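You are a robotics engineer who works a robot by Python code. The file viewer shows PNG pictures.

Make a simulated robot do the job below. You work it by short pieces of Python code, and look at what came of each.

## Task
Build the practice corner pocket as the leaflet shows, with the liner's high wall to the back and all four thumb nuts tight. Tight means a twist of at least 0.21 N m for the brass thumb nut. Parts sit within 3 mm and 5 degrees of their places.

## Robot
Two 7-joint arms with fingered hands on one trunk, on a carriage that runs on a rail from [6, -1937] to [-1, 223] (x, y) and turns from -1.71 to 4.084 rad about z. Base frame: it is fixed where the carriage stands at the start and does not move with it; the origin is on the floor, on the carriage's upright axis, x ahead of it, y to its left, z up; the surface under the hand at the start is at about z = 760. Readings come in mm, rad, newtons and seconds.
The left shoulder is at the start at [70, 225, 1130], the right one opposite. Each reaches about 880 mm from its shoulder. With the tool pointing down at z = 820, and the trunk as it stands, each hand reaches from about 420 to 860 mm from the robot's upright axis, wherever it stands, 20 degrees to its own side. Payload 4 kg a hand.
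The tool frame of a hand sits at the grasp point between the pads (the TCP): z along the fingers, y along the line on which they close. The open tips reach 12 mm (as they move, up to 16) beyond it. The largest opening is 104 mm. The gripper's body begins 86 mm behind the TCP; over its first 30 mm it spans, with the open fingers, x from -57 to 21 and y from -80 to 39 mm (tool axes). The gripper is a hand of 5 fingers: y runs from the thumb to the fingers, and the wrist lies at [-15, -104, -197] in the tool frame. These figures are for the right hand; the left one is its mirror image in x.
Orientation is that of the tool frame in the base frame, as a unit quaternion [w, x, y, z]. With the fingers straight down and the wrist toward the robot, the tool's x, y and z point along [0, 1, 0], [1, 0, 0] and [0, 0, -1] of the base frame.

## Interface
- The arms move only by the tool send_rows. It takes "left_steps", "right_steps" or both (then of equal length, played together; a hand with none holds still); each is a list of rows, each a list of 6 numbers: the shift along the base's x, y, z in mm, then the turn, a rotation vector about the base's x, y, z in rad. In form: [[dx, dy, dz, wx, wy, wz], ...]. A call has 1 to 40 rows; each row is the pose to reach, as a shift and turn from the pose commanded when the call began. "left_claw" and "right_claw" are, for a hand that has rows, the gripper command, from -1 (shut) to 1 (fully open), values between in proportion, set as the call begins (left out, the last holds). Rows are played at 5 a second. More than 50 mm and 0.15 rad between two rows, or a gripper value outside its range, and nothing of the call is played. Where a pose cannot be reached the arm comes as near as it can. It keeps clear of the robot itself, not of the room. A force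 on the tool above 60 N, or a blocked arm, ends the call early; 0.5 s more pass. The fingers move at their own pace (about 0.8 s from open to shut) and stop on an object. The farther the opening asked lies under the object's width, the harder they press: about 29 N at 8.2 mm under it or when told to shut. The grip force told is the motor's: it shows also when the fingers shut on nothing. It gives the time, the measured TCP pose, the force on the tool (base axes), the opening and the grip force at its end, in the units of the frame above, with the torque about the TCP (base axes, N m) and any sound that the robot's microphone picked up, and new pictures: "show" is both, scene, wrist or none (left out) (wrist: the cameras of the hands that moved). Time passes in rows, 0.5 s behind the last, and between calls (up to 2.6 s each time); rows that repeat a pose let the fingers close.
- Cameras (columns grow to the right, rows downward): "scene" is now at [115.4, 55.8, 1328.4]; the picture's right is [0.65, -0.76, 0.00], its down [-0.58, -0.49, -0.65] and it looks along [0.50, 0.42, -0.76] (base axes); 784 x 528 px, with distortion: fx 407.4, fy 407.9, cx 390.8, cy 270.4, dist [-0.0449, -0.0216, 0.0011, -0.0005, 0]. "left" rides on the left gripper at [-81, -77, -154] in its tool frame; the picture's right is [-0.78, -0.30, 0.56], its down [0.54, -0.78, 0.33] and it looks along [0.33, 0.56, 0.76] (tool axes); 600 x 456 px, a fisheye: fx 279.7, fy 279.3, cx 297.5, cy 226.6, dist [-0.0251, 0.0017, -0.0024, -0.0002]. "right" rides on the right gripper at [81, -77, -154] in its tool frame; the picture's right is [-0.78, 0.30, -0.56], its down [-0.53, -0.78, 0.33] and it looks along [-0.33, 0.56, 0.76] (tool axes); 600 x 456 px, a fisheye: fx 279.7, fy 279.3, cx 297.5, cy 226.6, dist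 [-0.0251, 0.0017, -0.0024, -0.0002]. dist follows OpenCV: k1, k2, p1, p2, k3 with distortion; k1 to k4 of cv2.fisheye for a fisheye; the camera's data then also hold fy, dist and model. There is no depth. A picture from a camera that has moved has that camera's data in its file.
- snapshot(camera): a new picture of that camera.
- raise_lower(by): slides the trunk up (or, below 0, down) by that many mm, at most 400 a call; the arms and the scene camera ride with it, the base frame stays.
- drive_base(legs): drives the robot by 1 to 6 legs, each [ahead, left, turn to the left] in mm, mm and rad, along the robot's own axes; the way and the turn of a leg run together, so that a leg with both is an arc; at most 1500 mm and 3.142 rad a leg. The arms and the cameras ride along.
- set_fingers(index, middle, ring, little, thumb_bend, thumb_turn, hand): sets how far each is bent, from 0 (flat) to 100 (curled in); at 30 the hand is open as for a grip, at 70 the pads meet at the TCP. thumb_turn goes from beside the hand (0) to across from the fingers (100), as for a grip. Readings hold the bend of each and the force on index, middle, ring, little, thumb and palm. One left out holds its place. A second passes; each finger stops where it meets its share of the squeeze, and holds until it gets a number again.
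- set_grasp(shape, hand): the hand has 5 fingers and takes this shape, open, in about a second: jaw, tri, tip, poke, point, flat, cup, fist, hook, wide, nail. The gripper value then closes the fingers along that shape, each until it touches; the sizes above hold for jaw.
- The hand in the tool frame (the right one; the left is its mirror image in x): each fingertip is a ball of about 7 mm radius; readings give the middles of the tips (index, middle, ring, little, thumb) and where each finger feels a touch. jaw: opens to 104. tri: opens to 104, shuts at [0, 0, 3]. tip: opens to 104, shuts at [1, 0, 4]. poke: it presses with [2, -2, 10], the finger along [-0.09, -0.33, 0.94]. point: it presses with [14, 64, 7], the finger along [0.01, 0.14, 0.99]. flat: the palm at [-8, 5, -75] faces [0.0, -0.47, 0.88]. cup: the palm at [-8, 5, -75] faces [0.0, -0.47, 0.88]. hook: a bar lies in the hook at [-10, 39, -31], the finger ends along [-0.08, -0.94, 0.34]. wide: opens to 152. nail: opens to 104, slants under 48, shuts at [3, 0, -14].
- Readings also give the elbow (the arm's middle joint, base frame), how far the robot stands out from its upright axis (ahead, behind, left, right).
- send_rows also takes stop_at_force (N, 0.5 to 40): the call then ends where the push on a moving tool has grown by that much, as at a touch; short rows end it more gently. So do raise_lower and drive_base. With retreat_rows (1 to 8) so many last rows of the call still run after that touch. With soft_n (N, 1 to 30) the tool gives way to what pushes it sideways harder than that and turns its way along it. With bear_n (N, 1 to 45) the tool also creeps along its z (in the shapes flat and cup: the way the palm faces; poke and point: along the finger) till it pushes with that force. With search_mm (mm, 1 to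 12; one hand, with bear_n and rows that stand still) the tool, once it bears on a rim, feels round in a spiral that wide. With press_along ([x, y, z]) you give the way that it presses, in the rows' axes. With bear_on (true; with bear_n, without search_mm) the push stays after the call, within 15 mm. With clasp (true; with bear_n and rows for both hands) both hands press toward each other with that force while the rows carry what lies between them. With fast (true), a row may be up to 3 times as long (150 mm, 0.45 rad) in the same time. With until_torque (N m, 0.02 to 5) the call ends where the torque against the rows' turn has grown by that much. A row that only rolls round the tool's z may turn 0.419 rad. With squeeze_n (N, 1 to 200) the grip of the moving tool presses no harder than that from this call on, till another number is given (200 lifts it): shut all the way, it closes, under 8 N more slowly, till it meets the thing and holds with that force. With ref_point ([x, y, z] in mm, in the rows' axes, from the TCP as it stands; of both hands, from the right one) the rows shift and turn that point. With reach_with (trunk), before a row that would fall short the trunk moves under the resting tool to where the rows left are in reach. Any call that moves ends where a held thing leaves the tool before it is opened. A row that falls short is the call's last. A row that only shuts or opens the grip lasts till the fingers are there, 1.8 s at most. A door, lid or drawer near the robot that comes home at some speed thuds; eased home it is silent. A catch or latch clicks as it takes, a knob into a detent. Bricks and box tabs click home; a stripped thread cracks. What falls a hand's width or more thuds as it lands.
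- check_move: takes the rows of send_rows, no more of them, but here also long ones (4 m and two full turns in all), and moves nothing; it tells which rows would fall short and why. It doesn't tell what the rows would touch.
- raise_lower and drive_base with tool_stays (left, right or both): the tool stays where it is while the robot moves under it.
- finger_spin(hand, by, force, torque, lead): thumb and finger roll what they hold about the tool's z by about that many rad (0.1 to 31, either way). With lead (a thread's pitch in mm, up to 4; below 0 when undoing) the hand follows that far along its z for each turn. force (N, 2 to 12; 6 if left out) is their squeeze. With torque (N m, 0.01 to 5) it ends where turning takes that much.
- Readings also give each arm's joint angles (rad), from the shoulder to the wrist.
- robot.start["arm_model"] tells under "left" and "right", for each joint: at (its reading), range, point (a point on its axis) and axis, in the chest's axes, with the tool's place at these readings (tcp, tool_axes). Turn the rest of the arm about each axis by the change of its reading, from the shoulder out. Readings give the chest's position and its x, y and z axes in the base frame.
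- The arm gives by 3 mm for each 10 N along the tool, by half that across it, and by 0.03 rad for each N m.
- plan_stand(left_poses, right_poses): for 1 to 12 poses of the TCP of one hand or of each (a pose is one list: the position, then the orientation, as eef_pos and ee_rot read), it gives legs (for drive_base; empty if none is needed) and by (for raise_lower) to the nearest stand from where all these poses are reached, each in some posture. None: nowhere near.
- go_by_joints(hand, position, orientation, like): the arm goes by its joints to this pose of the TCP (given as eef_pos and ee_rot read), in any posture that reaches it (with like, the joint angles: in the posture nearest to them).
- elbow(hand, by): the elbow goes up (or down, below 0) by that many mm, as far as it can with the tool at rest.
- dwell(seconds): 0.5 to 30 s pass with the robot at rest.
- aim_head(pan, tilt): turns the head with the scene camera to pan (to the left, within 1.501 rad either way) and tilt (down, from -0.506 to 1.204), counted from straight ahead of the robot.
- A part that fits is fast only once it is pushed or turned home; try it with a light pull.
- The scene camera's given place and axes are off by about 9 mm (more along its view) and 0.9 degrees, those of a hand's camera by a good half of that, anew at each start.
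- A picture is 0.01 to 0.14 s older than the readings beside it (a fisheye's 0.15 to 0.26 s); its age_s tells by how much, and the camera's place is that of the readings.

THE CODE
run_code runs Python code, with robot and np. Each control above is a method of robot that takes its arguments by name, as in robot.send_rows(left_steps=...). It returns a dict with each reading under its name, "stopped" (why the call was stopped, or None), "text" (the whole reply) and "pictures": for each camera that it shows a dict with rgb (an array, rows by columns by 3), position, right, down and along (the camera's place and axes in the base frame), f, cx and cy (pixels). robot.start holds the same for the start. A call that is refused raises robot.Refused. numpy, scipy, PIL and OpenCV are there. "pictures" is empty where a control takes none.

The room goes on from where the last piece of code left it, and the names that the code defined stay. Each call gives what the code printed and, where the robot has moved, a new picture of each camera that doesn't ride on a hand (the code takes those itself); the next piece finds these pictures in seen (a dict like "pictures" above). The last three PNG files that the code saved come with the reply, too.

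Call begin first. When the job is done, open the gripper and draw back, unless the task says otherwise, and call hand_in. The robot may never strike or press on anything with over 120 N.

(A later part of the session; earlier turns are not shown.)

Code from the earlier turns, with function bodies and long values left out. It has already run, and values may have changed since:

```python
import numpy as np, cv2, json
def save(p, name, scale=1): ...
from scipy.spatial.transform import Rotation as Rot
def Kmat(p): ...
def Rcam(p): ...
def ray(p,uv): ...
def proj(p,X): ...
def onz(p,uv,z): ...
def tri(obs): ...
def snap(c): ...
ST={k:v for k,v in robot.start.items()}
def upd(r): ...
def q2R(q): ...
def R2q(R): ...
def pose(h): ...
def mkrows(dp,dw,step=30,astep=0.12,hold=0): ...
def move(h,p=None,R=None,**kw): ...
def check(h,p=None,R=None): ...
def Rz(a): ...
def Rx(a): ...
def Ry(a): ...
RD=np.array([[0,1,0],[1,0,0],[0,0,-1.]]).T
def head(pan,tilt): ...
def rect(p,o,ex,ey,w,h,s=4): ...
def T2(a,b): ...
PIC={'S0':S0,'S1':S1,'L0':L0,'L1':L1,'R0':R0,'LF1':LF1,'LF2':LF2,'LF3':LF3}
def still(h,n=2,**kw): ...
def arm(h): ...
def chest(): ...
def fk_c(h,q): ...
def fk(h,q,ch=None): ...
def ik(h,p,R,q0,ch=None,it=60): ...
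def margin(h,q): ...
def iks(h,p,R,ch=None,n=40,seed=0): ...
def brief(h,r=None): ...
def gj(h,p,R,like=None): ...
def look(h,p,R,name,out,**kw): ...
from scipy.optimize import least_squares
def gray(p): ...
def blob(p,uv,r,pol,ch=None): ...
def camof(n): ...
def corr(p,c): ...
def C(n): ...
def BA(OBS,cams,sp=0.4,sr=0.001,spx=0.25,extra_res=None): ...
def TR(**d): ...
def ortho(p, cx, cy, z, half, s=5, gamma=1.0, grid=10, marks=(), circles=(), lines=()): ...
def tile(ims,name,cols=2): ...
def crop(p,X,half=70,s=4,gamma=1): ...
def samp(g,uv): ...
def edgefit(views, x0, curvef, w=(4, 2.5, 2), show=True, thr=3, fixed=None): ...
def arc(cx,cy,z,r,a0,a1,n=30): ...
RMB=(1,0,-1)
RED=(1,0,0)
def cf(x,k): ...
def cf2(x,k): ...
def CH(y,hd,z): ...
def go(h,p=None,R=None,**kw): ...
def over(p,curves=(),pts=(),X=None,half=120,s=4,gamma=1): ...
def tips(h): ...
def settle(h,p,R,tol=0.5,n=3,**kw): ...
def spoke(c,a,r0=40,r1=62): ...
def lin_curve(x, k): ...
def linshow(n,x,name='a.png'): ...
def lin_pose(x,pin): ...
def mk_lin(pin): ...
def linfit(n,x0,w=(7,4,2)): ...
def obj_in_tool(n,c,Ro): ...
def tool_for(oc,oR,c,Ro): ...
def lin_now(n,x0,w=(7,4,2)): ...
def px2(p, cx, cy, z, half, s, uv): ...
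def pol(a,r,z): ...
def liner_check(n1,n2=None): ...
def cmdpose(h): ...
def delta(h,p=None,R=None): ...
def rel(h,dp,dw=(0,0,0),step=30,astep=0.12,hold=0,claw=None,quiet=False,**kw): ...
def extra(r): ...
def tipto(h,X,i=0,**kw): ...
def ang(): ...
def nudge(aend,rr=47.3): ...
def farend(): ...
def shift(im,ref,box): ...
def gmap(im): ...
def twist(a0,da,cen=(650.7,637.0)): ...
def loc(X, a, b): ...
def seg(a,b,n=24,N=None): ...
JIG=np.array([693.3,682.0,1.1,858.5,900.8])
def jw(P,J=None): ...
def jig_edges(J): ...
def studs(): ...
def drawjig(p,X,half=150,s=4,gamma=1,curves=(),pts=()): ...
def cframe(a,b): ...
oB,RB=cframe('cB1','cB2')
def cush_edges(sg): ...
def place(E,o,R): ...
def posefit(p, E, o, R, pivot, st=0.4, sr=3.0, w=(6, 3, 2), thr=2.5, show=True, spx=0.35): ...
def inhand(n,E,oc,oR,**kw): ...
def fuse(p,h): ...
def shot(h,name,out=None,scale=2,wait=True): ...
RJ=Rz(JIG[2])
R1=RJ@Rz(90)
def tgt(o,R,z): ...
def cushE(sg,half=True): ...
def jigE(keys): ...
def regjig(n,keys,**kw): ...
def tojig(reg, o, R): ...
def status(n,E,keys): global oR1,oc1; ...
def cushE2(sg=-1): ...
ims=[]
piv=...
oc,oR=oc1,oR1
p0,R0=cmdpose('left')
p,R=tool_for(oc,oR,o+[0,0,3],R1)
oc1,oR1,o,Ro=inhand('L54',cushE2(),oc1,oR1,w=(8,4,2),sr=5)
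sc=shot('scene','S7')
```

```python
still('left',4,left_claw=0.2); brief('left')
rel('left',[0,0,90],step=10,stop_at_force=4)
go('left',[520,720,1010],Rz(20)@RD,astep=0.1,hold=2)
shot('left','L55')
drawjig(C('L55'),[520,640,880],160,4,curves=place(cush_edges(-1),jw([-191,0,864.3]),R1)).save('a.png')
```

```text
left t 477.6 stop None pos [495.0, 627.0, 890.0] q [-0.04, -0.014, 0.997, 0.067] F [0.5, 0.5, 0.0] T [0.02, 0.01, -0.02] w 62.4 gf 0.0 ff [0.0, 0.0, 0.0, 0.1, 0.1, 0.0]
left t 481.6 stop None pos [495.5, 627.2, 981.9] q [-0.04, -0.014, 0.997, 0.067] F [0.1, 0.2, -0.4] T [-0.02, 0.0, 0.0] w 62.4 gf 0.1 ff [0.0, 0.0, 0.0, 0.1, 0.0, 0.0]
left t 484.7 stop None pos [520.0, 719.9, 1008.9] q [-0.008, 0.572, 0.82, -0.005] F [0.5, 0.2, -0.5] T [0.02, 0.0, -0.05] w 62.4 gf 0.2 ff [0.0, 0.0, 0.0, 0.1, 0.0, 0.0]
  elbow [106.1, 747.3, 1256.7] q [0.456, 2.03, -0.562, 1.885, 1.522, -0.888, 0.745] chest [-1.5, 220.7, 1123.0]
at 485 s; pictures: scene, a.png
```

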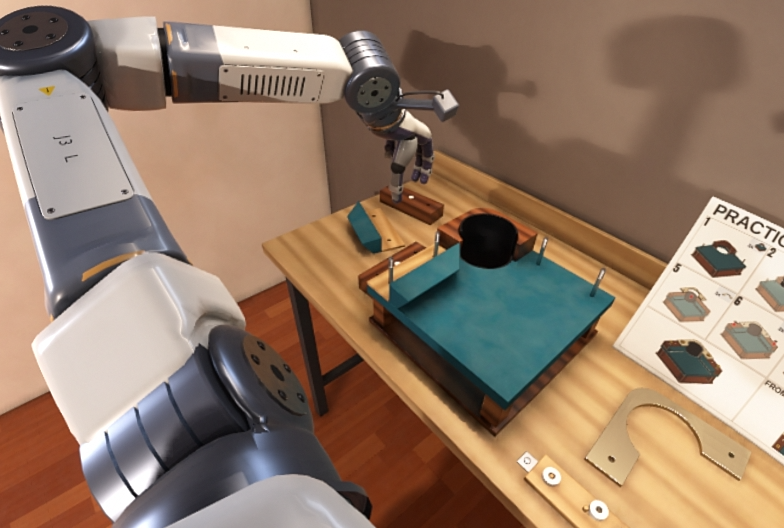

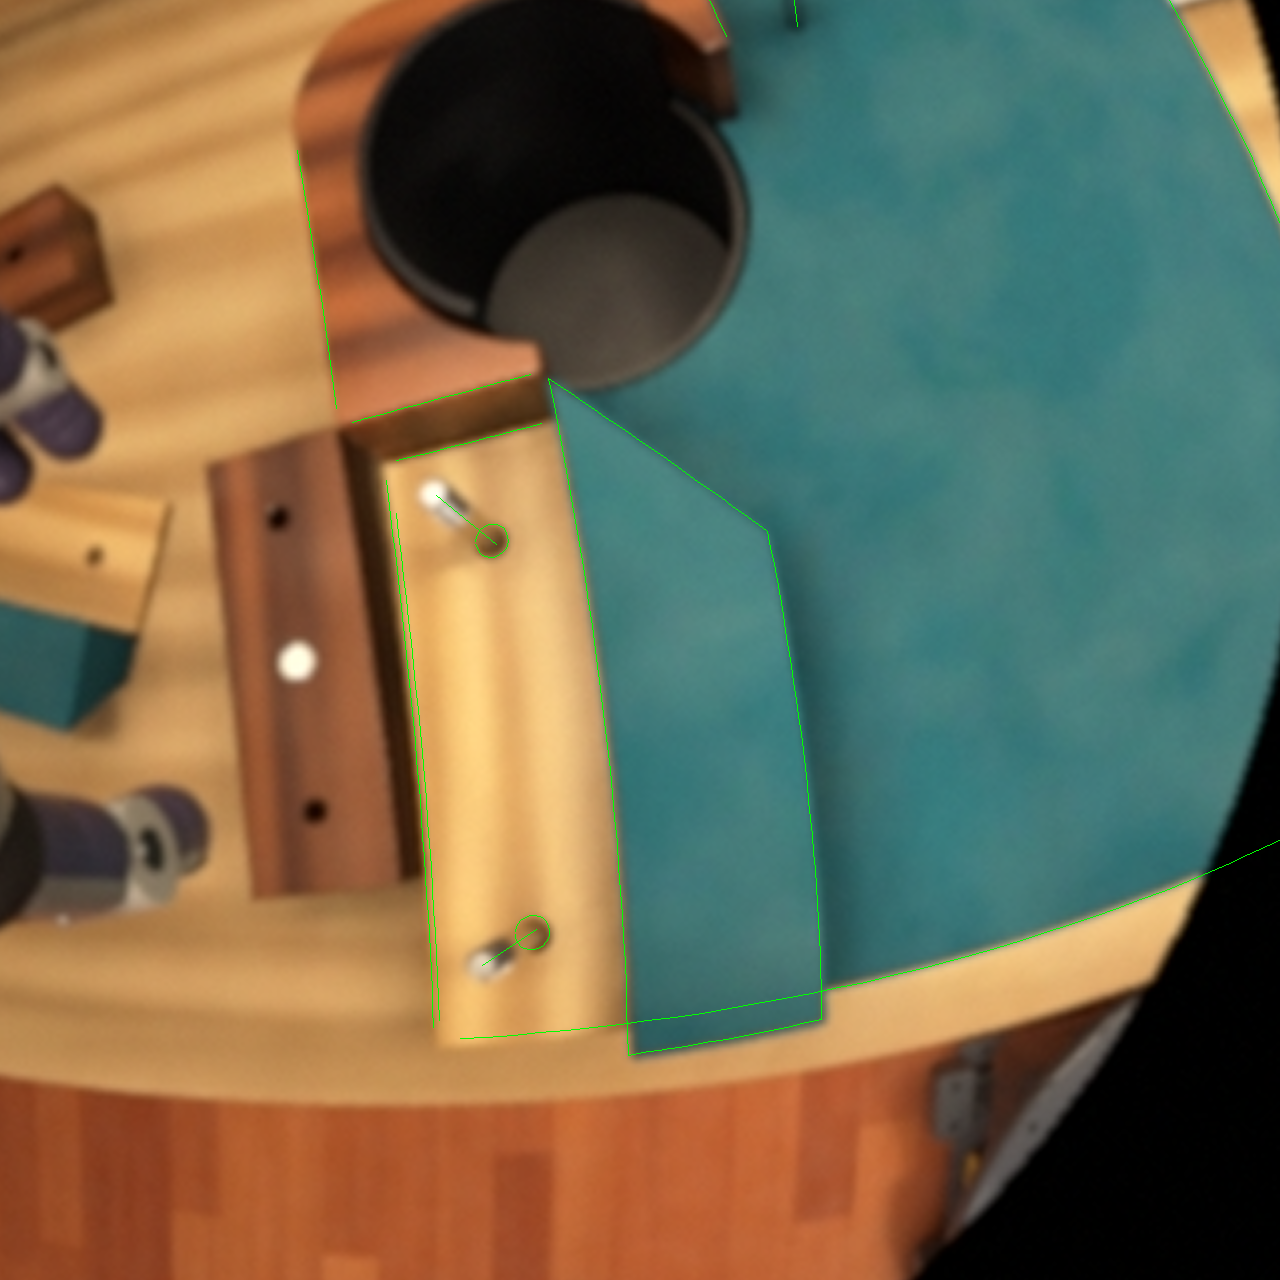

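```python
print('TCP in cushion A', -oR1.T@oc1)
RP=RB@Ry(-6)@Rx(14)@RD
TP=oB+RB@[-52.5,-5,26.0]-RP@[0,0,0.8]; print(TP)
still('left',3,left_claw=0.45,squeeze_n=20)
go('left',[560,880,960],RP,astep=0.1)
go('left',TP+[0,0,35],RP,hold=2); shot('left','L56')
check('left',TP,RP)
over(C('L56'),place(cush_edges(1),oB,RB),tips('left'),X=TP,half=170,s=3.5).save('b.png')
```

```text
TCP in cushion A [-53.361   3.367  24.324]
[573.272 939.749 793.072]
left t 489.2 stop None pos [559.9, 879.9, 960.0] q [-0.034, 0.799, 0.587, 0.128] F [-0.7, -0.3, -0.5] T [-0.01, 0.01, 0.0] w 75.8 gf 0.0 ff [0.1, 0.0, 0.1, 0.0, 0.1, 0.0]
  elbow [135.4, 770.3, 1162.5] q [0.803, 1.747, -0.927, 1.239, 2.065, -0.785, -0.853] chest [-1.6, 220.7, 1123.0]
left t 490.9 stop None pos [572.8, 942.1, 827.3] q [-0.033, 0.799, 0.587, 0.129] F [0.2, 0.2, 0.1] T [0.0, 0.01, -0.01] w 75.8 gf 0.0 ff [0.0, 0.0, 0.0, 0.1, 0.0, 0.1]
  elbow [199.8, 758.0, 1091.3] q [0.763, 1.466, -1.075, 0.761, 2.4, -0.742, -1.342] chest [-1.8, 220.5, 1123.0]
every row is in reach
left fingertips at the last pose, as now bent (base frame): [[614.0, 917.0, 792.0], [618.0, 933.0, 796.0], [564.0, 953.0, 852.0], [565.0, 962.0, 861.0], [530.0, 954.0, 786.0]]
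at 491 s; pictures: scene, b.png
```

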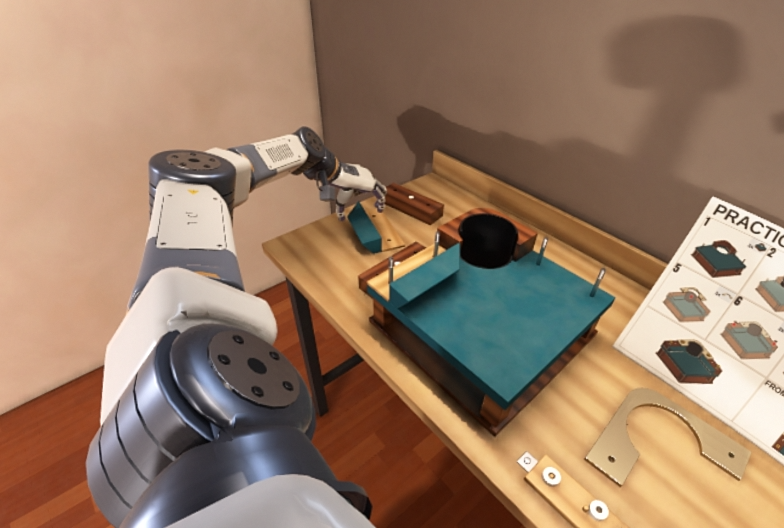

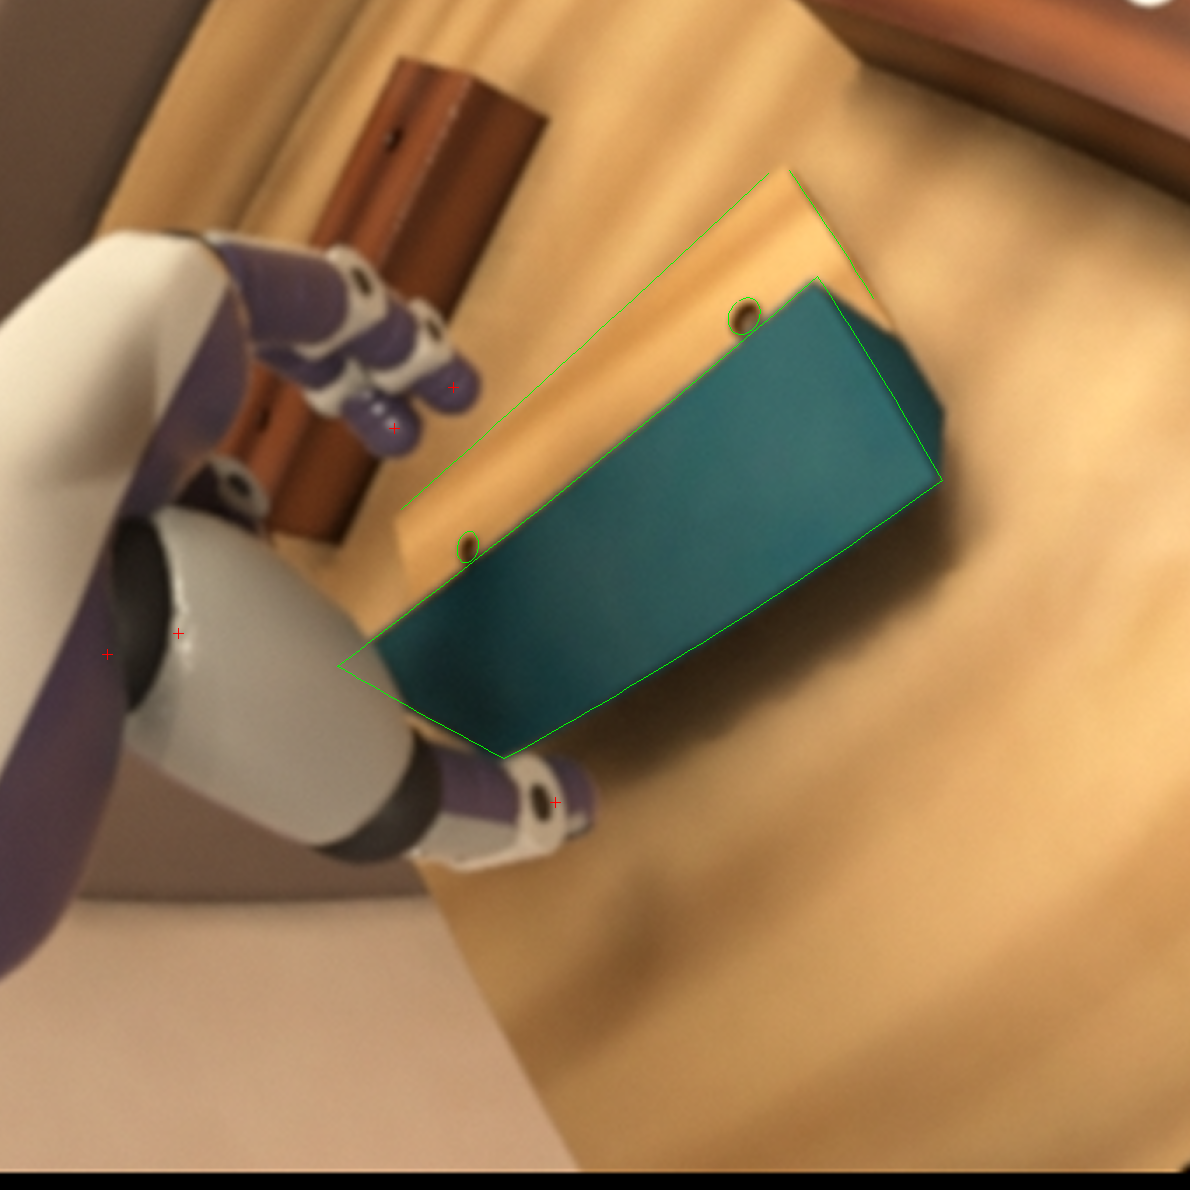

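```python
r=move('left',TP+[0,0,-1.5],RP,step=8,hold=3,stop_at_force=4)
def cushEB():
    return [seg([29,-82,0],[29,-25,0],20,[1,0,0])+(-1,RED),seg([2,-85,0],[26,-85,0],12,[0,-1,0])+(-1,RED),
          seg([-29,-80,32.5],[-29,-20,32.5],20,[1,0,0])+(1,RMB),seg([-29,22,32.5],[-29,32,32.5],5,[1,0,0])+(1,RMB),
          seg([-72,-85,27.9],[-34,-85,32],16,[0,-1,0])+(-1,(0,.5,.5)),seg([-76,-80,27.5],[-76,-25,27.5],18,[-1,0,0])+(-1,(0,.5,.5)),seg([-29,-85,29],[-29,-85,4],10,[1,0,0])+(1,RMB)]
if not r['stopped']:
    shot('left','L57')
    o57,R57=posefit(C('L57'),cushEB(),oB,RB,TP,st=0.7,sr=[0.1,0.1,0.3],w=(3,2))
    still('left',6,left_claw=-1,squeeze_n=20); brief('left'); print(ST['left_fingertips'])
    rel('left',[0,0,20],step=5,hold=3); print(ST.get('left_mean force'))
    shot('left','L58')
    p5,Rt5=PIC['L57']['tcp']; oc,oR=Rt5.T@(o57-p5),Rt5.T@R57; print(oc)
    oc1,oR1,o,Ro=inhand('L58',cushEB(),oc,oR,w=(8,4,2),sr=5,st=1); print(oc1,np.degrees(Rot.from_matrix(RB.T@Ro).as_rotvec()))
    tile([over(C('L57'),place(cush_edges(1),o57,R57),X=TP+[20,-20,0],half=120,s=3.3),over(C('L58'),place(cush_edges(1),o,Ro),X=TP+[20,-20,20],half=120,s=3.3)],'a.png')
```

```text
left t 494.1 stop None pos [573.6, 938.5, 791.6] q [-0.033, 0.801, 0.584, 0.127] F [0.5, 0.5, 0.0] T [0.02, -0.03, 0.01] w 75.8 gf 0.0 ff [0.1, 0.1, 0.0, 0.0, 0.0, 0.1]
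posefit [ 1.39 -0.24  0.63  0.07  0.93 -0.04] [(16, 0.25), (12, -0.27), (20, -0.24), (5, -0.2), (16, -0.18), (18, -0.1), (10, 1.02)]
left t 497.8 stop None pos [575.1, 939.0, 791.9] q [-0.031, 0.801, 0.583, 0.13] F [0.1, 0.5, -1.6] T [-0.05, -0.21, 0.01] w 37.0 gf 19.6 ff [10.6, 10.6, 0.0, 0.1, 17.9, 0.0]
  >> left_touch: [[-8.9, 19.7, 3.5], [7.9, 21.3, 2.8], -, -, [1.0, -25.7, -7.0]]
[[-9.1, 23.4, 4.4], [8.9, 24.9, 3.9], [24.8, -5.8, -63.9], [35.6, -4.7, -70.4], [-0.9, -26.5, 2.4]]
left t 499.3 stop None pos [574.5, 939.0, 812.8] q [-0.033, 0.801, 0.584, 0.127] F [0.2, 0.1, -2.5] T [0.07, 0.03, 0.02] w 36.3 gf 19.9 ff [9.9, 10.7, 0.0, 0.0, 16.2, 0.1]
  >> left_touch: [[-9.4, 20.1, 3.0], [8.0, 20.8, 3.0], -, -, [0.3, -23.5, -6.1]]
[-0.08, -0.23, -2.31]
[-2.517 49.614 30.942]
posefit [ 5.18 -0.28 -5.53 -2.12 -0.26 -1.75] [(12, -0.26), (10, -0.16), (20, 0.08), (5, 0.07), (16, -0.07), (18, 0.06), (6, 1.72)]
[-4.782 54.605 35.845] [-2.176  0.042 -1.735]
at 500 s; pictures: scene, a.png
```

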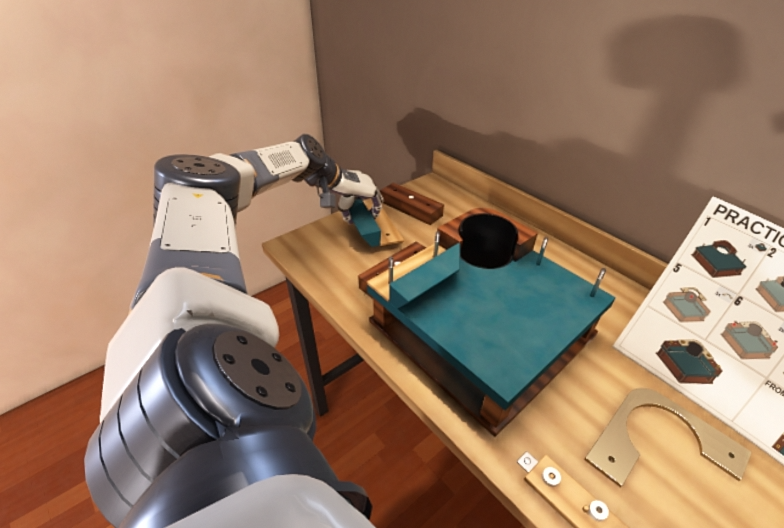

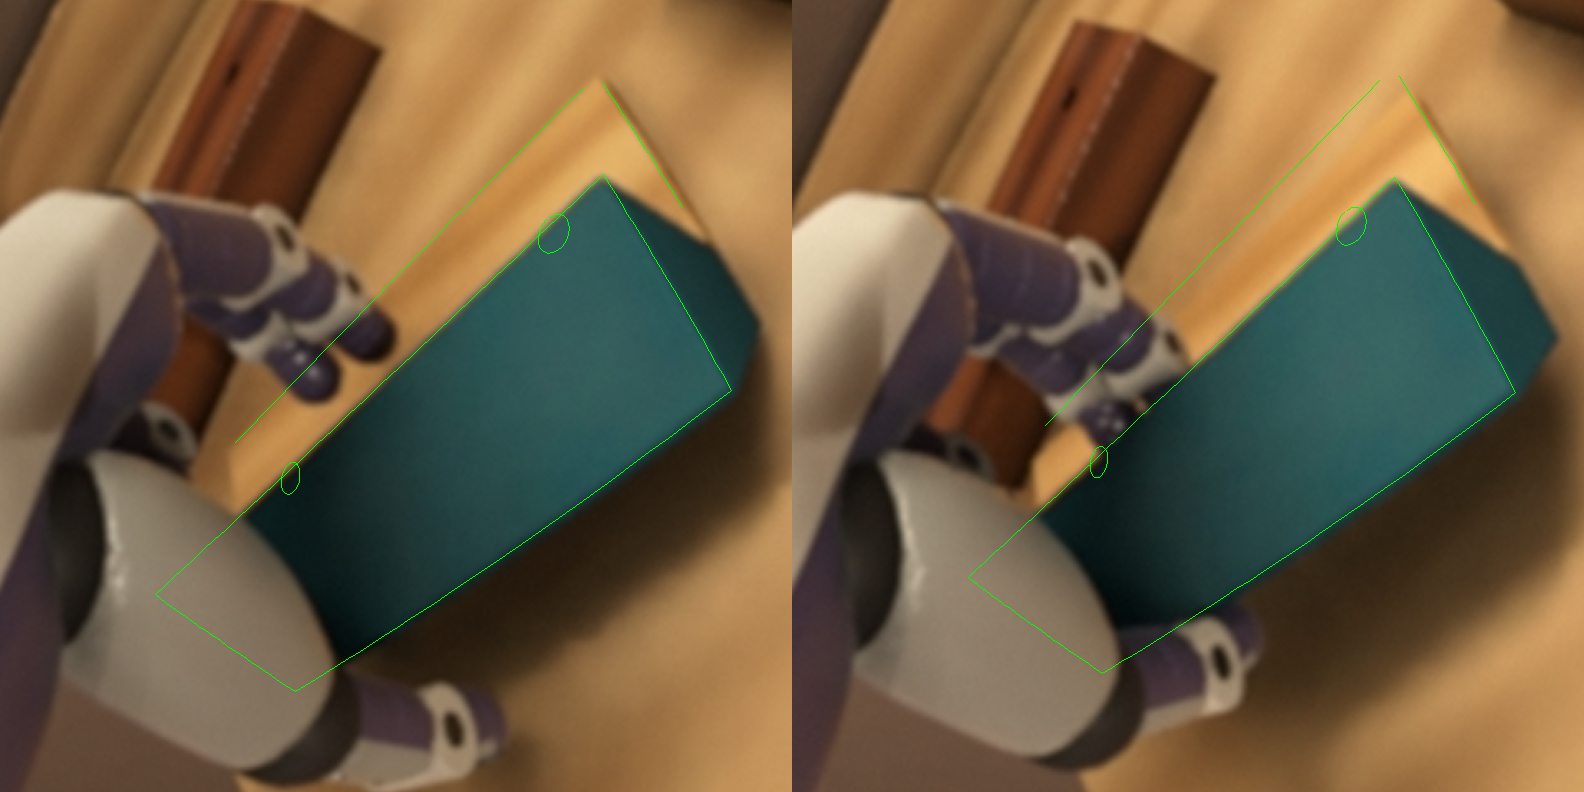

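```python
Q=Rx(-3.5); ocg,oRg=piv+Q@(oc-piv),Q@oR
R2=RJ.copy(); o2=jw([0,-191,0])
go('left',pose('left')[0]+[-20,-40,170],step=20)
p,R=tool_for(ocg,oRg,np.array([540,470,965.]),R2); go('left',p,R,step=18,astep=0.08,hold=2)
shot('left','L59')
E=cushEB()
oc1,oR1,o,Ro=inhand('L59',E,ocg,oRg,w=(6,3,2),sr=5,st=0.7); print(oc1,np.degrees(Rot.from_matrix(R2.T@Ro).as_rotvec()))
tile([over(C('L59'),place(cush_edges(1),o,Ro),X=o+[-30,-20,20],half=120,s=3.3),crop(C('L59'),o+[-30,-20,20],120,3.3)],'a.png')
```

```text
left t 502.2 stop None pos [554.7, 899.1, 983.4] q [-0.033, 0.801, 0.583, 0.127] F [-0.5, -0.3, -3.0] T [0.03, 0.05, -0.01] w 36.1 gf 19.9 ff [10.2, 10.8, 0.0, 0.0, 16.4, 0.1]
  >> left_touch: [[-8.7, 20.3, 3.4], [8.0, 20.7, 2.9], -, -, [-0.2, -23.8, -6.2]]
  elbow [136.0, 770.5, 1162.2] q [0.782, 1.74, -0.838, 1.157, 2.079, -0.881, -0.913] chest [-1.1, 220.9, 1123.0]
left t 507.9 stop None pos [487.9, 464.0, 989.6] q [-0.073, 0.688, 0.715, 0.104] F [-0.2, -0.4, -2.5] T [-0.01, 0.04, -0.01] w 36.1 gf 19.9 ff [9.8, 11.1, 0.0, 0.0, 16.3, 0.0]
  >> left_touch: [[-9.0, 19.4, 3.3], [8.1, 20.5, 3.0], -, -, [1.7, -24.9, -7.3]]
  elbow [239.3, 691.6, 1299.4] q [-0.408, 2.162, 0.452, 2.407, 1.147, -1.229, 1.428] chest [-0.7, 222.1, 1125.7]
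posefit [ 6.5   2.48 -9.1  -2.08  1.89 -1.17] [(8, -0.52), (9, -0.23), (20, 0.15), (5, 0.0), (16, -0.05), (18, 0.23), (5, 2.02)]
[-4.961 56.557 38.857] [-2.022  2.23  -1.232]
at 508 s; pictures: scene, a.png
```

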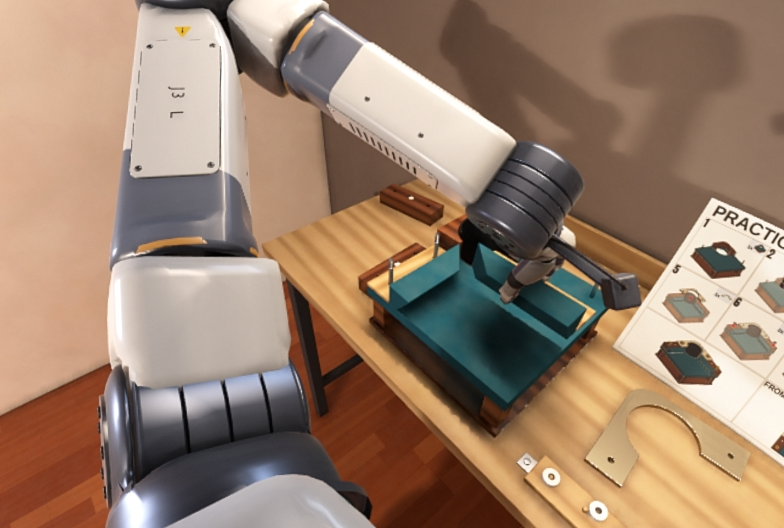

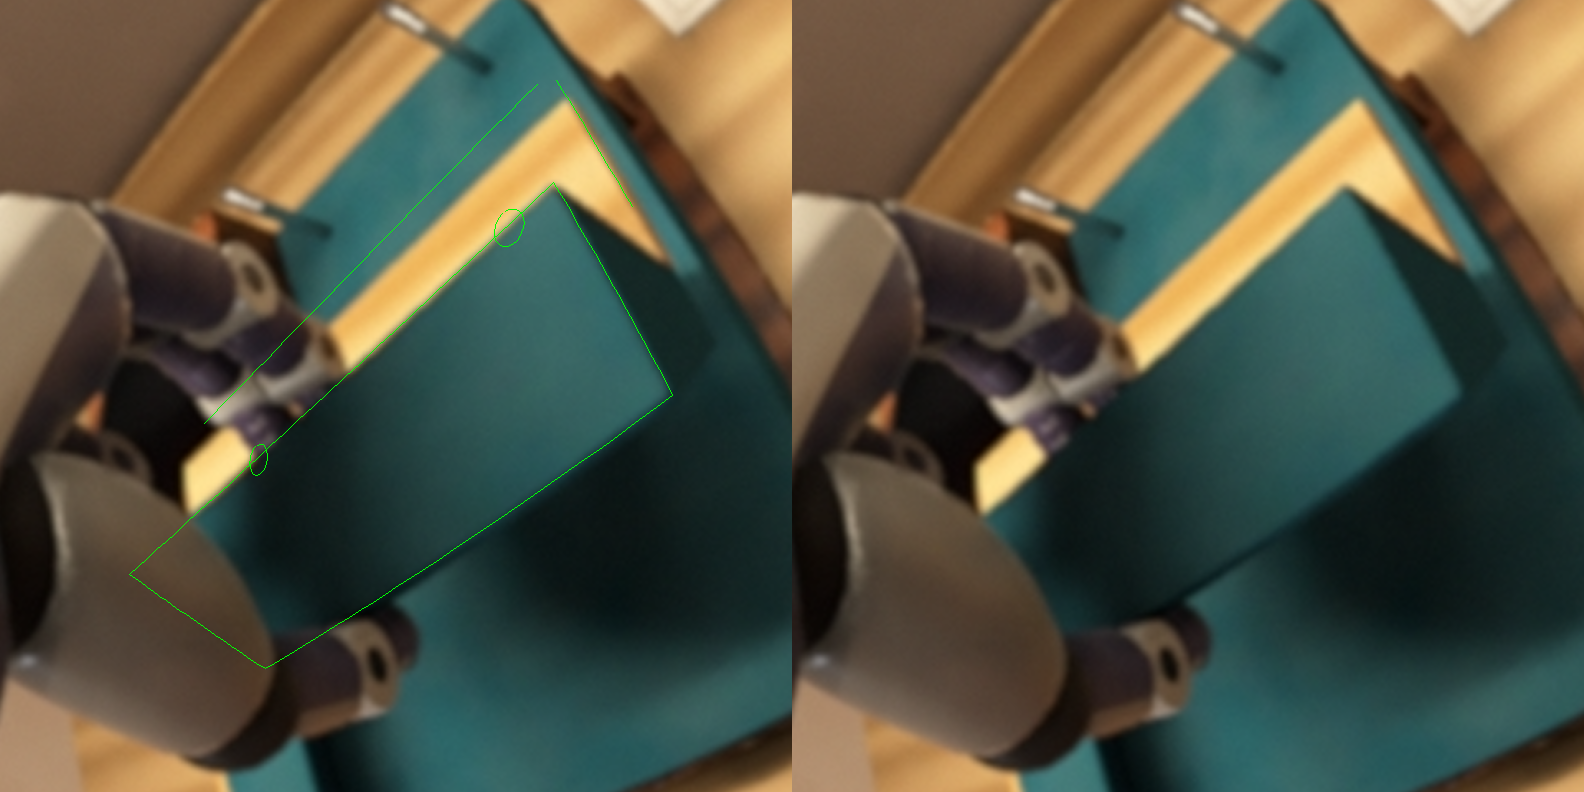

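```python
def uncrop(p,X,half,s,uv): 
    c=proj(p,X)[0]; return np.asarray(uv,float)/s+c-half
def pnp(p,P,uv,o,R,pivot,st=1.0,sr=10):
    def T(x):
        Q=Rot.from_rotvec(np.radians(x[3:])).as_matrix(); return pivot+x[:3]+Q@(o-pivot),Q@R
    def res(x):
        o1,R1=T(x); return np.r_[((proj(p,np.asarray(P,float)@R1.T+o1)-uv)/0.5).ravel(),x[:3]/st,x[3:]/sr]
    s=least_squares(res,np.zeros(6)); print('pnp',s.x.round(2),(res(s.x)[:-6]*0.5).round(1)); return T(s.x)
uv=uncrop(C('L59'),o+[-30,-20,20],120,3.3,[(568,99),(554,184),(672,394),(672,268),(183,465)])
p5,Rt5=PIC['L59']['tcp']
o_,R_=pnp(C('L59'),[[29,-85,0],[-29,-85,32.5],[-76,-85,27.5],[-29,-85,0],[29,85,0]],uv,p5+Rt5@ocg,Rt5@oRg,p5+Rt5@piv)
E=cushEB()+[seg([29,55,0],[29,80,0],8,[1,0,0])+(-1,RED),seg([-2,85,0],[25,85,0],8,[0,1,0])+(-1,RED)]
E[1]=seg([-25,-85,0],[26,-85,0],16,[0,-1,0])+(-1,RED)
oc1,oR1,o,Ro=inhand('L59',E,Rt5.T@(o_-p5),Rt5.T@R_,w=(3,2),sr=5,st=0.7); print(oc1,np.degrees(Rot.from_matrix(R2.T@Ro).as_rotvec()))
print('touch in object',[(oR1.T@(np.array(t)-oc1)).round(1) for t in [[-9.0,19.9,3.3],[8.1,20.5,3.0],[0.5,-24.3,-6.6]]])
over(C('L59'),place(cush_edges(1),o,Ro),X=o+[-30,-20,20],half=120,s=4.5).save('a.png')
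```

```text
pnp [-1.49 -0.27  3.01  1.01  9.42  0.42] [ 0.8  1.1  2.   0.2  0.3  0.9 -3.6 -2.3  0.9 -0. ]
posefit [ 0.18 -0.08 -0.11 -0.67 -0.88  0.05] [(20, -0.14), (16, -0.69), (20, 0.17), (5, 0.78), (16, 0.13), (18, 0.31), (8, 1.29), (6, 0.02), (5, -1.12)]
[-3.209 45.666 32.15 ] [0.522 8.834 0.36 ]
touch in object [array([-30.5, -12.7,  20.9]), array([-30.9,   3.8,  25.3]), array([-76.2,  -6.2,  23.7])]
at 508 s; pictures: a.png
```

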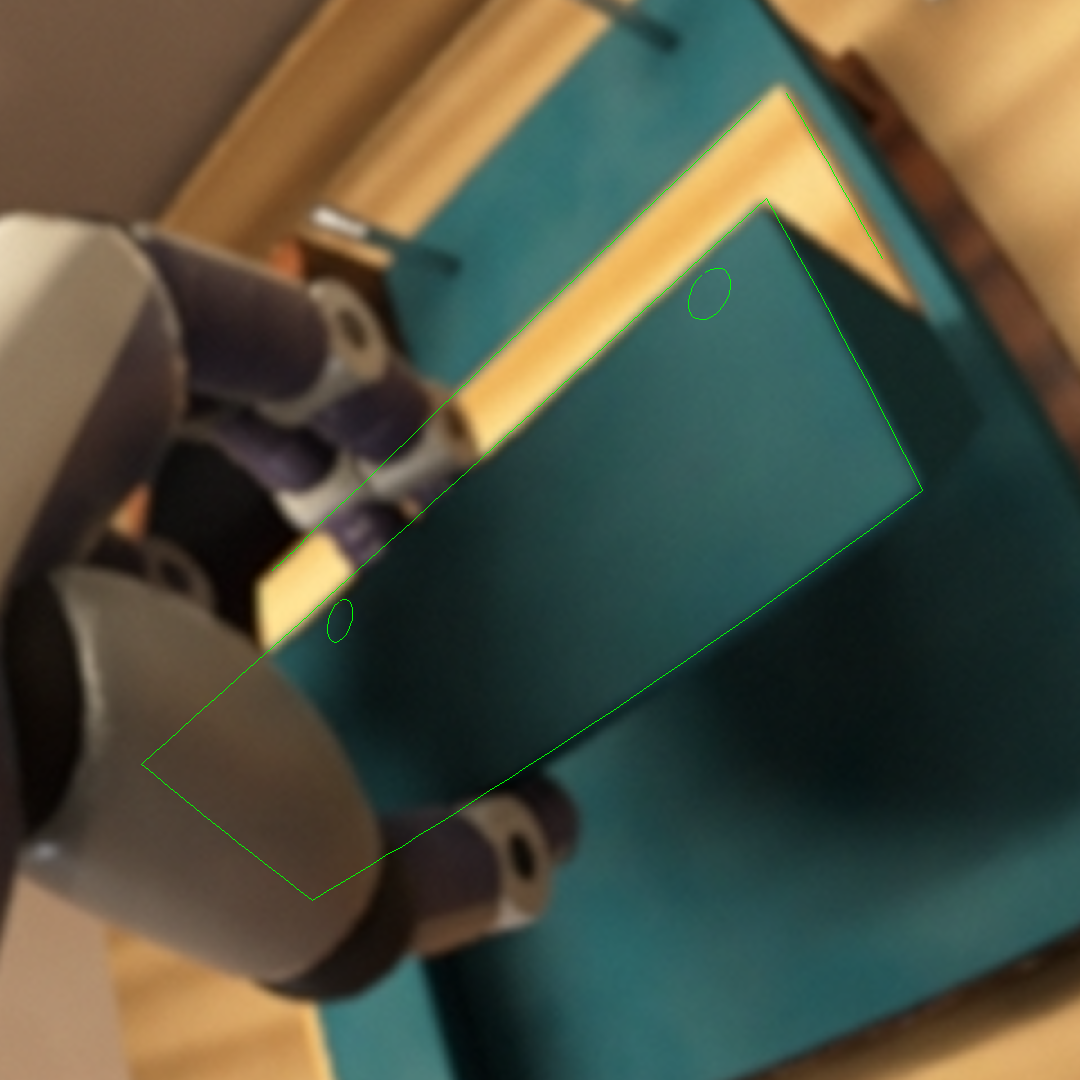

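```python
oc,oR=oc1,oR1; EB=E
p,R=tgt(jw([-60,-191,0]),R2,960); go('left',p,R,step=15,astep=0.05,hold=2)
shot('left','L60'); oc1,oR1,o,Ro=inhand('L60',EB,oc,oR,w=(3,2),sr=3,st=0.4); print(oc1,np.degrees(Rot.from_matrix(R2.T@Ro).as_rotvec()))
reg=regjig('L60',['back','right','front'])
i1=drawjig(C('L60'),o+[-30,-20,0],170,2.3,curves=place(cush_edges(1),o,Ro))
oc,oR=oc1,oR1
p,R=tgt(jw([0,-191.5,0]),R2,931); move('left',p+[0,0,12],R,step=15,hold=1,quiet=True); move('left',p,R,step=5,hold=3,stop_at_force=3)
shot('left','L61'); oc1,oR1,o,Ro=inhand('L61',EB,oc,oR,w=(3,2),sr=3,st=0.4); print(oc1,np.degrees(Rot.from_matrix(R2.T@Ro).as_rotvec()))
print('unregistered',*[RJ.T@(o+Ro@[0,s,0]-[JIG[0],JIG[1],0]) for s in (-55,55)])
tile([i1,drawjig(C('L61'),o+[-30,-20,0],170,2.3,curves=place(cush_edges(1),o,Ro))],'a.png')
sc=shot('scene','S8'); crop(sc,o,70,7).save('b.png')
```

```text
left t 510.3 stop None pos [585.3, 483.6, 983.2] q [-0.016, 0.678, 0.719, 0.154] F [0.0, -0.1, -3.1] T [-0.02, 0.03, 0.02] w 35.9 gf 19.9 ff [9.3, 10.3, 0.0, 0.0, 15.6, 0.0]
  >> left_touch: [[-8.4, 20.0, 2.8], [7.3, 19.7, 3.0], -, -, [0.2, -25.9, -6.6]]
  elbow [273.8, 684.4, 1285.3] q [-0.579, 2.189, 0.452, 2.178, 0.904, -1.079, 1.463] chest [0.6, 221.1, 1125.5]
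posefit [-0.52  0.19 -0.41  0.74  0.29  0.39] [(20, -0.1), (16, -0.55), (20, 0.09), (5, 0.96), (16, 0.0), (18, 0.13), (10, 1.29), (7, 0.06), (5, -0.7)]
[-2.515 44.924 32.782] [0.717 0.295 0.774]
posefit [ 0.34 -2.37  0.2  -0.06 -0.09  0.06] [(6, -0.1), (30, 0.03), (0, None)]
left t 513.8 stop None pos [646.6, 484.0, 953.8] q [-0.01, 0.684, 0.713, 0.153] F [0.3, 0.6, -2.4] T [0.03, 0.05, -0.01] w 35.4 gf 20.1 ff [9.1, 10.0, 0.0, 0.0, 15.2, 0.0]
  >> left_touch: [[-8.9, 19.4, 3.0], [8.1, 19.4, 3.0], -, -, [-0.6, -25.1, -6.6]]
posefit [-0.14  0.07  0.03  0.18  0.51  0.12] [(20, -0.01), (16, -0.4), (20, 0.07), (5, 0.67), (16, -0.02), (18, 0.18), (10, 1.07), (7, -0.18), (5, -0.48)]
[-2.339 44.518 33.148] [ 0.391  0.462 -0.103]
unregistered [  -0.003 -246.891  930.333] [   0.198 -136.893  931.083]
at 514 s; pictures: scene, a.png, b.png
```

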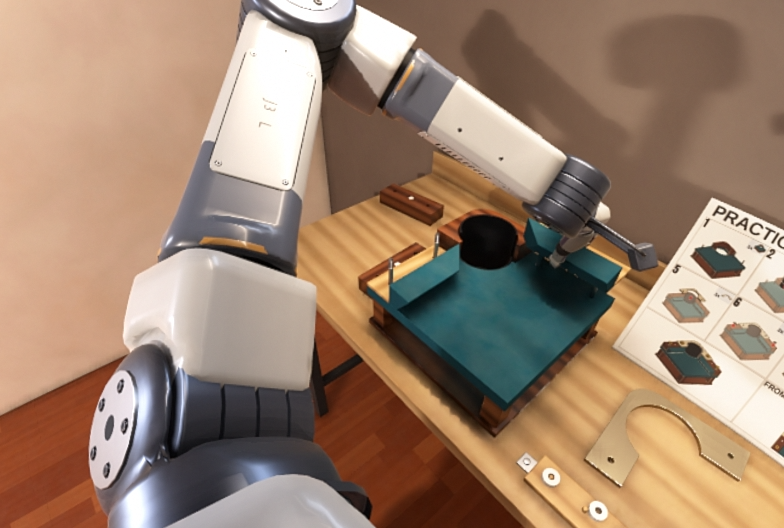

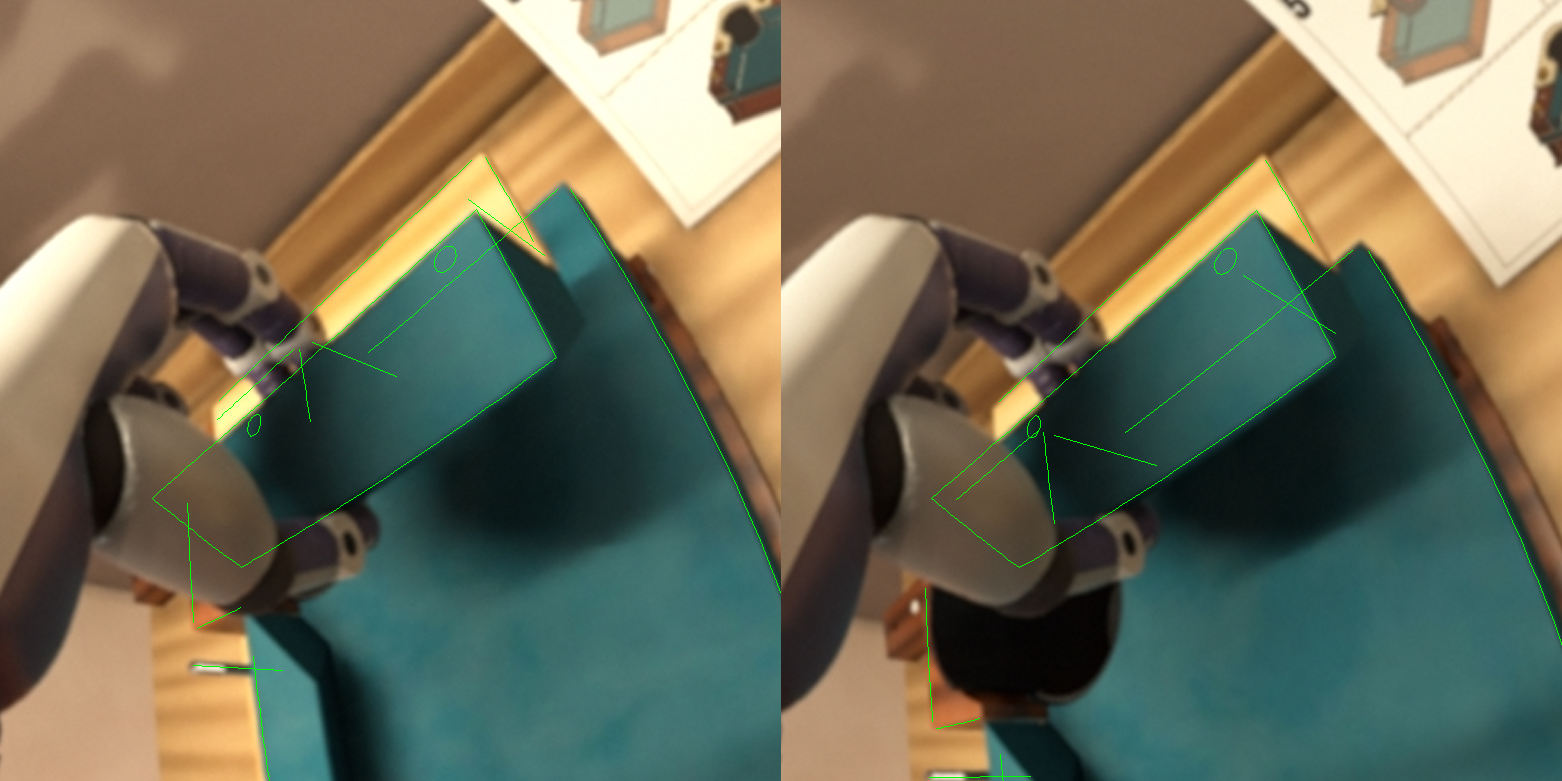

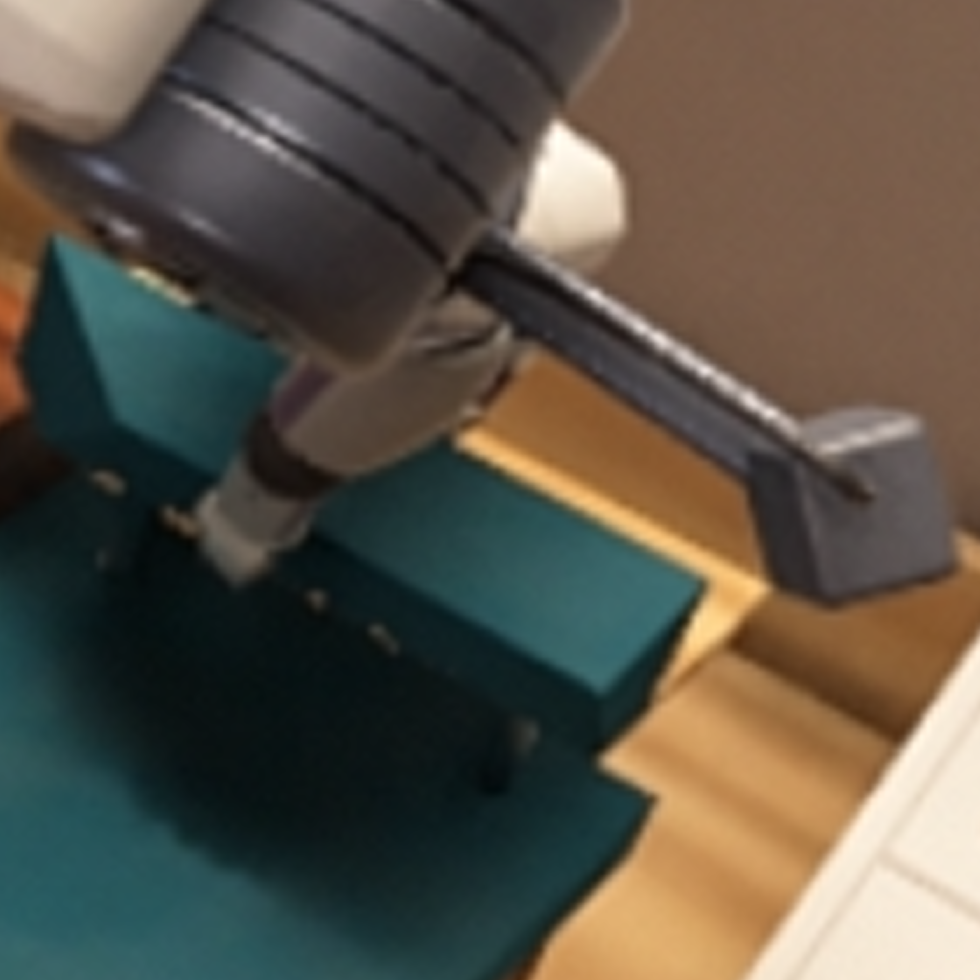

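```python
oc,oR=oc1,oR1
rel('left',[0,0.3,0],hold=2,quiet=True)
r=rel('left',[0,0,-16],step=1.5,hold=2,stop_at_force=3); print(ST.get('left_mean force'))
def statB(n):
    global oc1,oR1
    shot('left',n); brief('left'); print(ST['left_mean force'])
    oc1,oR1,o,Ro=inhand(n,EB,oc,oR,w=(5,3,2),sr=3,st=0.4); print(oc1,np.degrees(Rot.from_matrix(R2.T@Ro).as_rotvec()))
    print('unregistered',*[RJ.T@(o+Ro@[0,s,0]-[JIG[0],JIG[1],0]) for s in (-55,55)])
    sc=shot('scene','S8'); tile([drawjig(C(n),o+[-30,-20,0],130,3,curves=place(cush_edges(1),o,Ro)),crop(sc,o,65,6)],'a.png')
statB('L62')
```

```text
left t 517.3 stop stopped in row 9 (left hand): the force on the tool changed by as much as was asked; the commanded pose now lies on the row's line, as far along as the tool got pos [647.0, 483.0, 944.1] q [-0.008, 0.683, 0.714, 0.155] F [2.2, -1.2, -1.5] T [0.09, -0.05, -0.02] w 35.4 gf 19.6 ff [9.5, 10.4, 0.1, 0.0, 15.9, 0.0]
  >> left_touch: [[-7.8, 18.5, 2.9], [9.0, 19.2, 3.0], -, -, [-0.1, -25.3, -8.5]] | stopped in row 9 (left hand): the force on the tool changed by as much as was asked; the commanded pose now lies on the row's line, as far along as the tool got
[-0.24, 0.12, -2.28]
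left t 517.9 stop None pos [647.0, 483.1, 944.2] q [-0.008, 0.683, 0.714, 0.155] F [1.1, -1.0, -1.4] T [0.08, -0.06, -0.01] w 35.4 gf 19.6 ff [9.4, 10.3, 0.1, 0.0, 15.9, 0.0]
  >> left_touch: [[-8.0, 19.0, 3.3], [10.3, 19.8, 2.5], -, -, [-0.6, -24.6, -8.5]]
[0.79, -1.73, -1.46]
posefit [ 0.06  0.51  0.08  3.48 -0.11  0.71] [(19, 0.01), (15, -0.28), (20, 0.03), (5, 0.4), (16, -0.04), (18, 0.17), (10, 0.87), (7, -0.11), (4, -0.5)]
[ 0.1   44.694 33.151] [3.956 0.075 0.62 ]
unregistered [   1.029 -245.062  918.425] [  -0.155 -135.33   926.015]
at 518 s; pictures: scene, a.png
```

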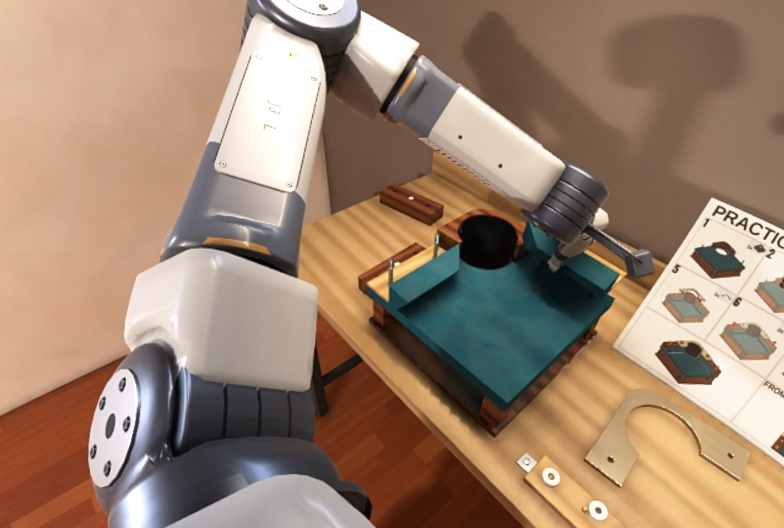

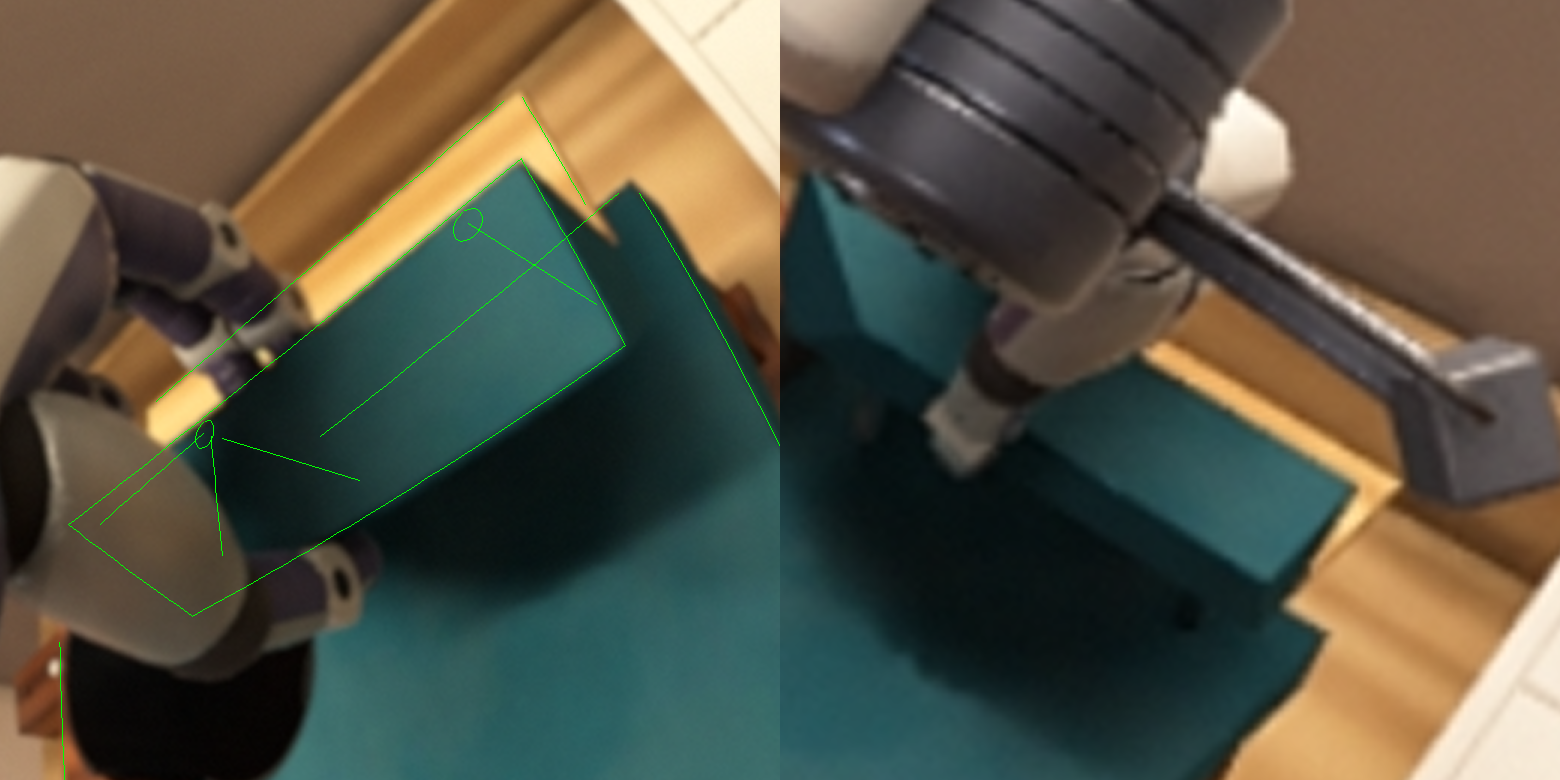

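```python
oc,oR=oc1,oR1
def about(h,X,Q,d=(0,0,0),**kw):
    p0,R0=cmdpose(h); X=np.asarray(X,float); return move(h,X+Q@(p0-X)+np.asarray(d,float),Q@R0,**kw)
p0,R0=cmdpose('left'); h4=p0+R0@(oc+oR@[0,-55,-3])
about('left',h4,Rz(-0.65),(0.3,-0.7,0.7),hold=3); print(ST['left_mean force'])
h4=h4+[0.3,-0.7,0.7]
about('left',h4,Rx(-4),(0,0,-2),astep=0.008,hold=3,stop_at_force=3)
statB('L63')
```

```text
left t 518.8 stop None pos [646.4, 484.9, 946.0] q [-0.008, 0.686, 0.711, 0.152] F [2.4, -1.0, -3.1] T [0.0, 0.01, -0.01] w 35.5 gf 20.2 ff [9.9, 10.1, 0.0, 0.0, 15.0, 0.0]
  >> left_touch: [[-9.2, 18.8, 3.8], [10.1, 19.5, 2.8], -, -, [0.6, -24.7, -7.2]]
[1.85, -0.99, -2.64]
left t 521.4 stop None pos [647.8, 486.8, 940.2] q [0.016, 0.686, 0.716, 0.129] F [1.3, -0.5, -2.3] T [-0.01, -0.01, 0.03] w 35.3 gf 19.6 ff [9.4, 9.8, 0.0, 0.0, 15.0, 0.1]
  >> left_touch: [[-7.9, 19.0, 3.0], [9.8, 18.9, 2.8], -, -, [1.9, -24.4, -6.7]]
left t 522.0 stop None pos [647.8, 486.8, 940.2] q [0.016, 0.686, 0.716, 0.129] F [1.8, -0.8, -2.0] T [-0.03, -0.01, -0.02] w 35.3 gf 19.5 ff [9.3, 9.8, 0.0, 0.0, 15.0, 0.1]
  >> left_touch: [[-8.2, 19.2, 2.8], [9.9, 18.8, 3.3], -, -, [0.8, -23.7, -7.6]]
[1.76, -0.72, -2.24]
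posefit [-0.02  0.13  0.58 -2.72  1.29 -0.47] [(20, 0.03), (16, -0.5), (20, -0.12), (5, 0.6), (16, -0.03), (18, 0.01), (10, 0.94), (7, -0.01), (4, -0.48)]
[-1.279 44.043 33.629] [-2.821  1.629 -0.266]
unregistered [   0.688 -245.039  919.325] [   1.121 -135.173  913.904]
at 522 s; pictures: scene, a.png
```

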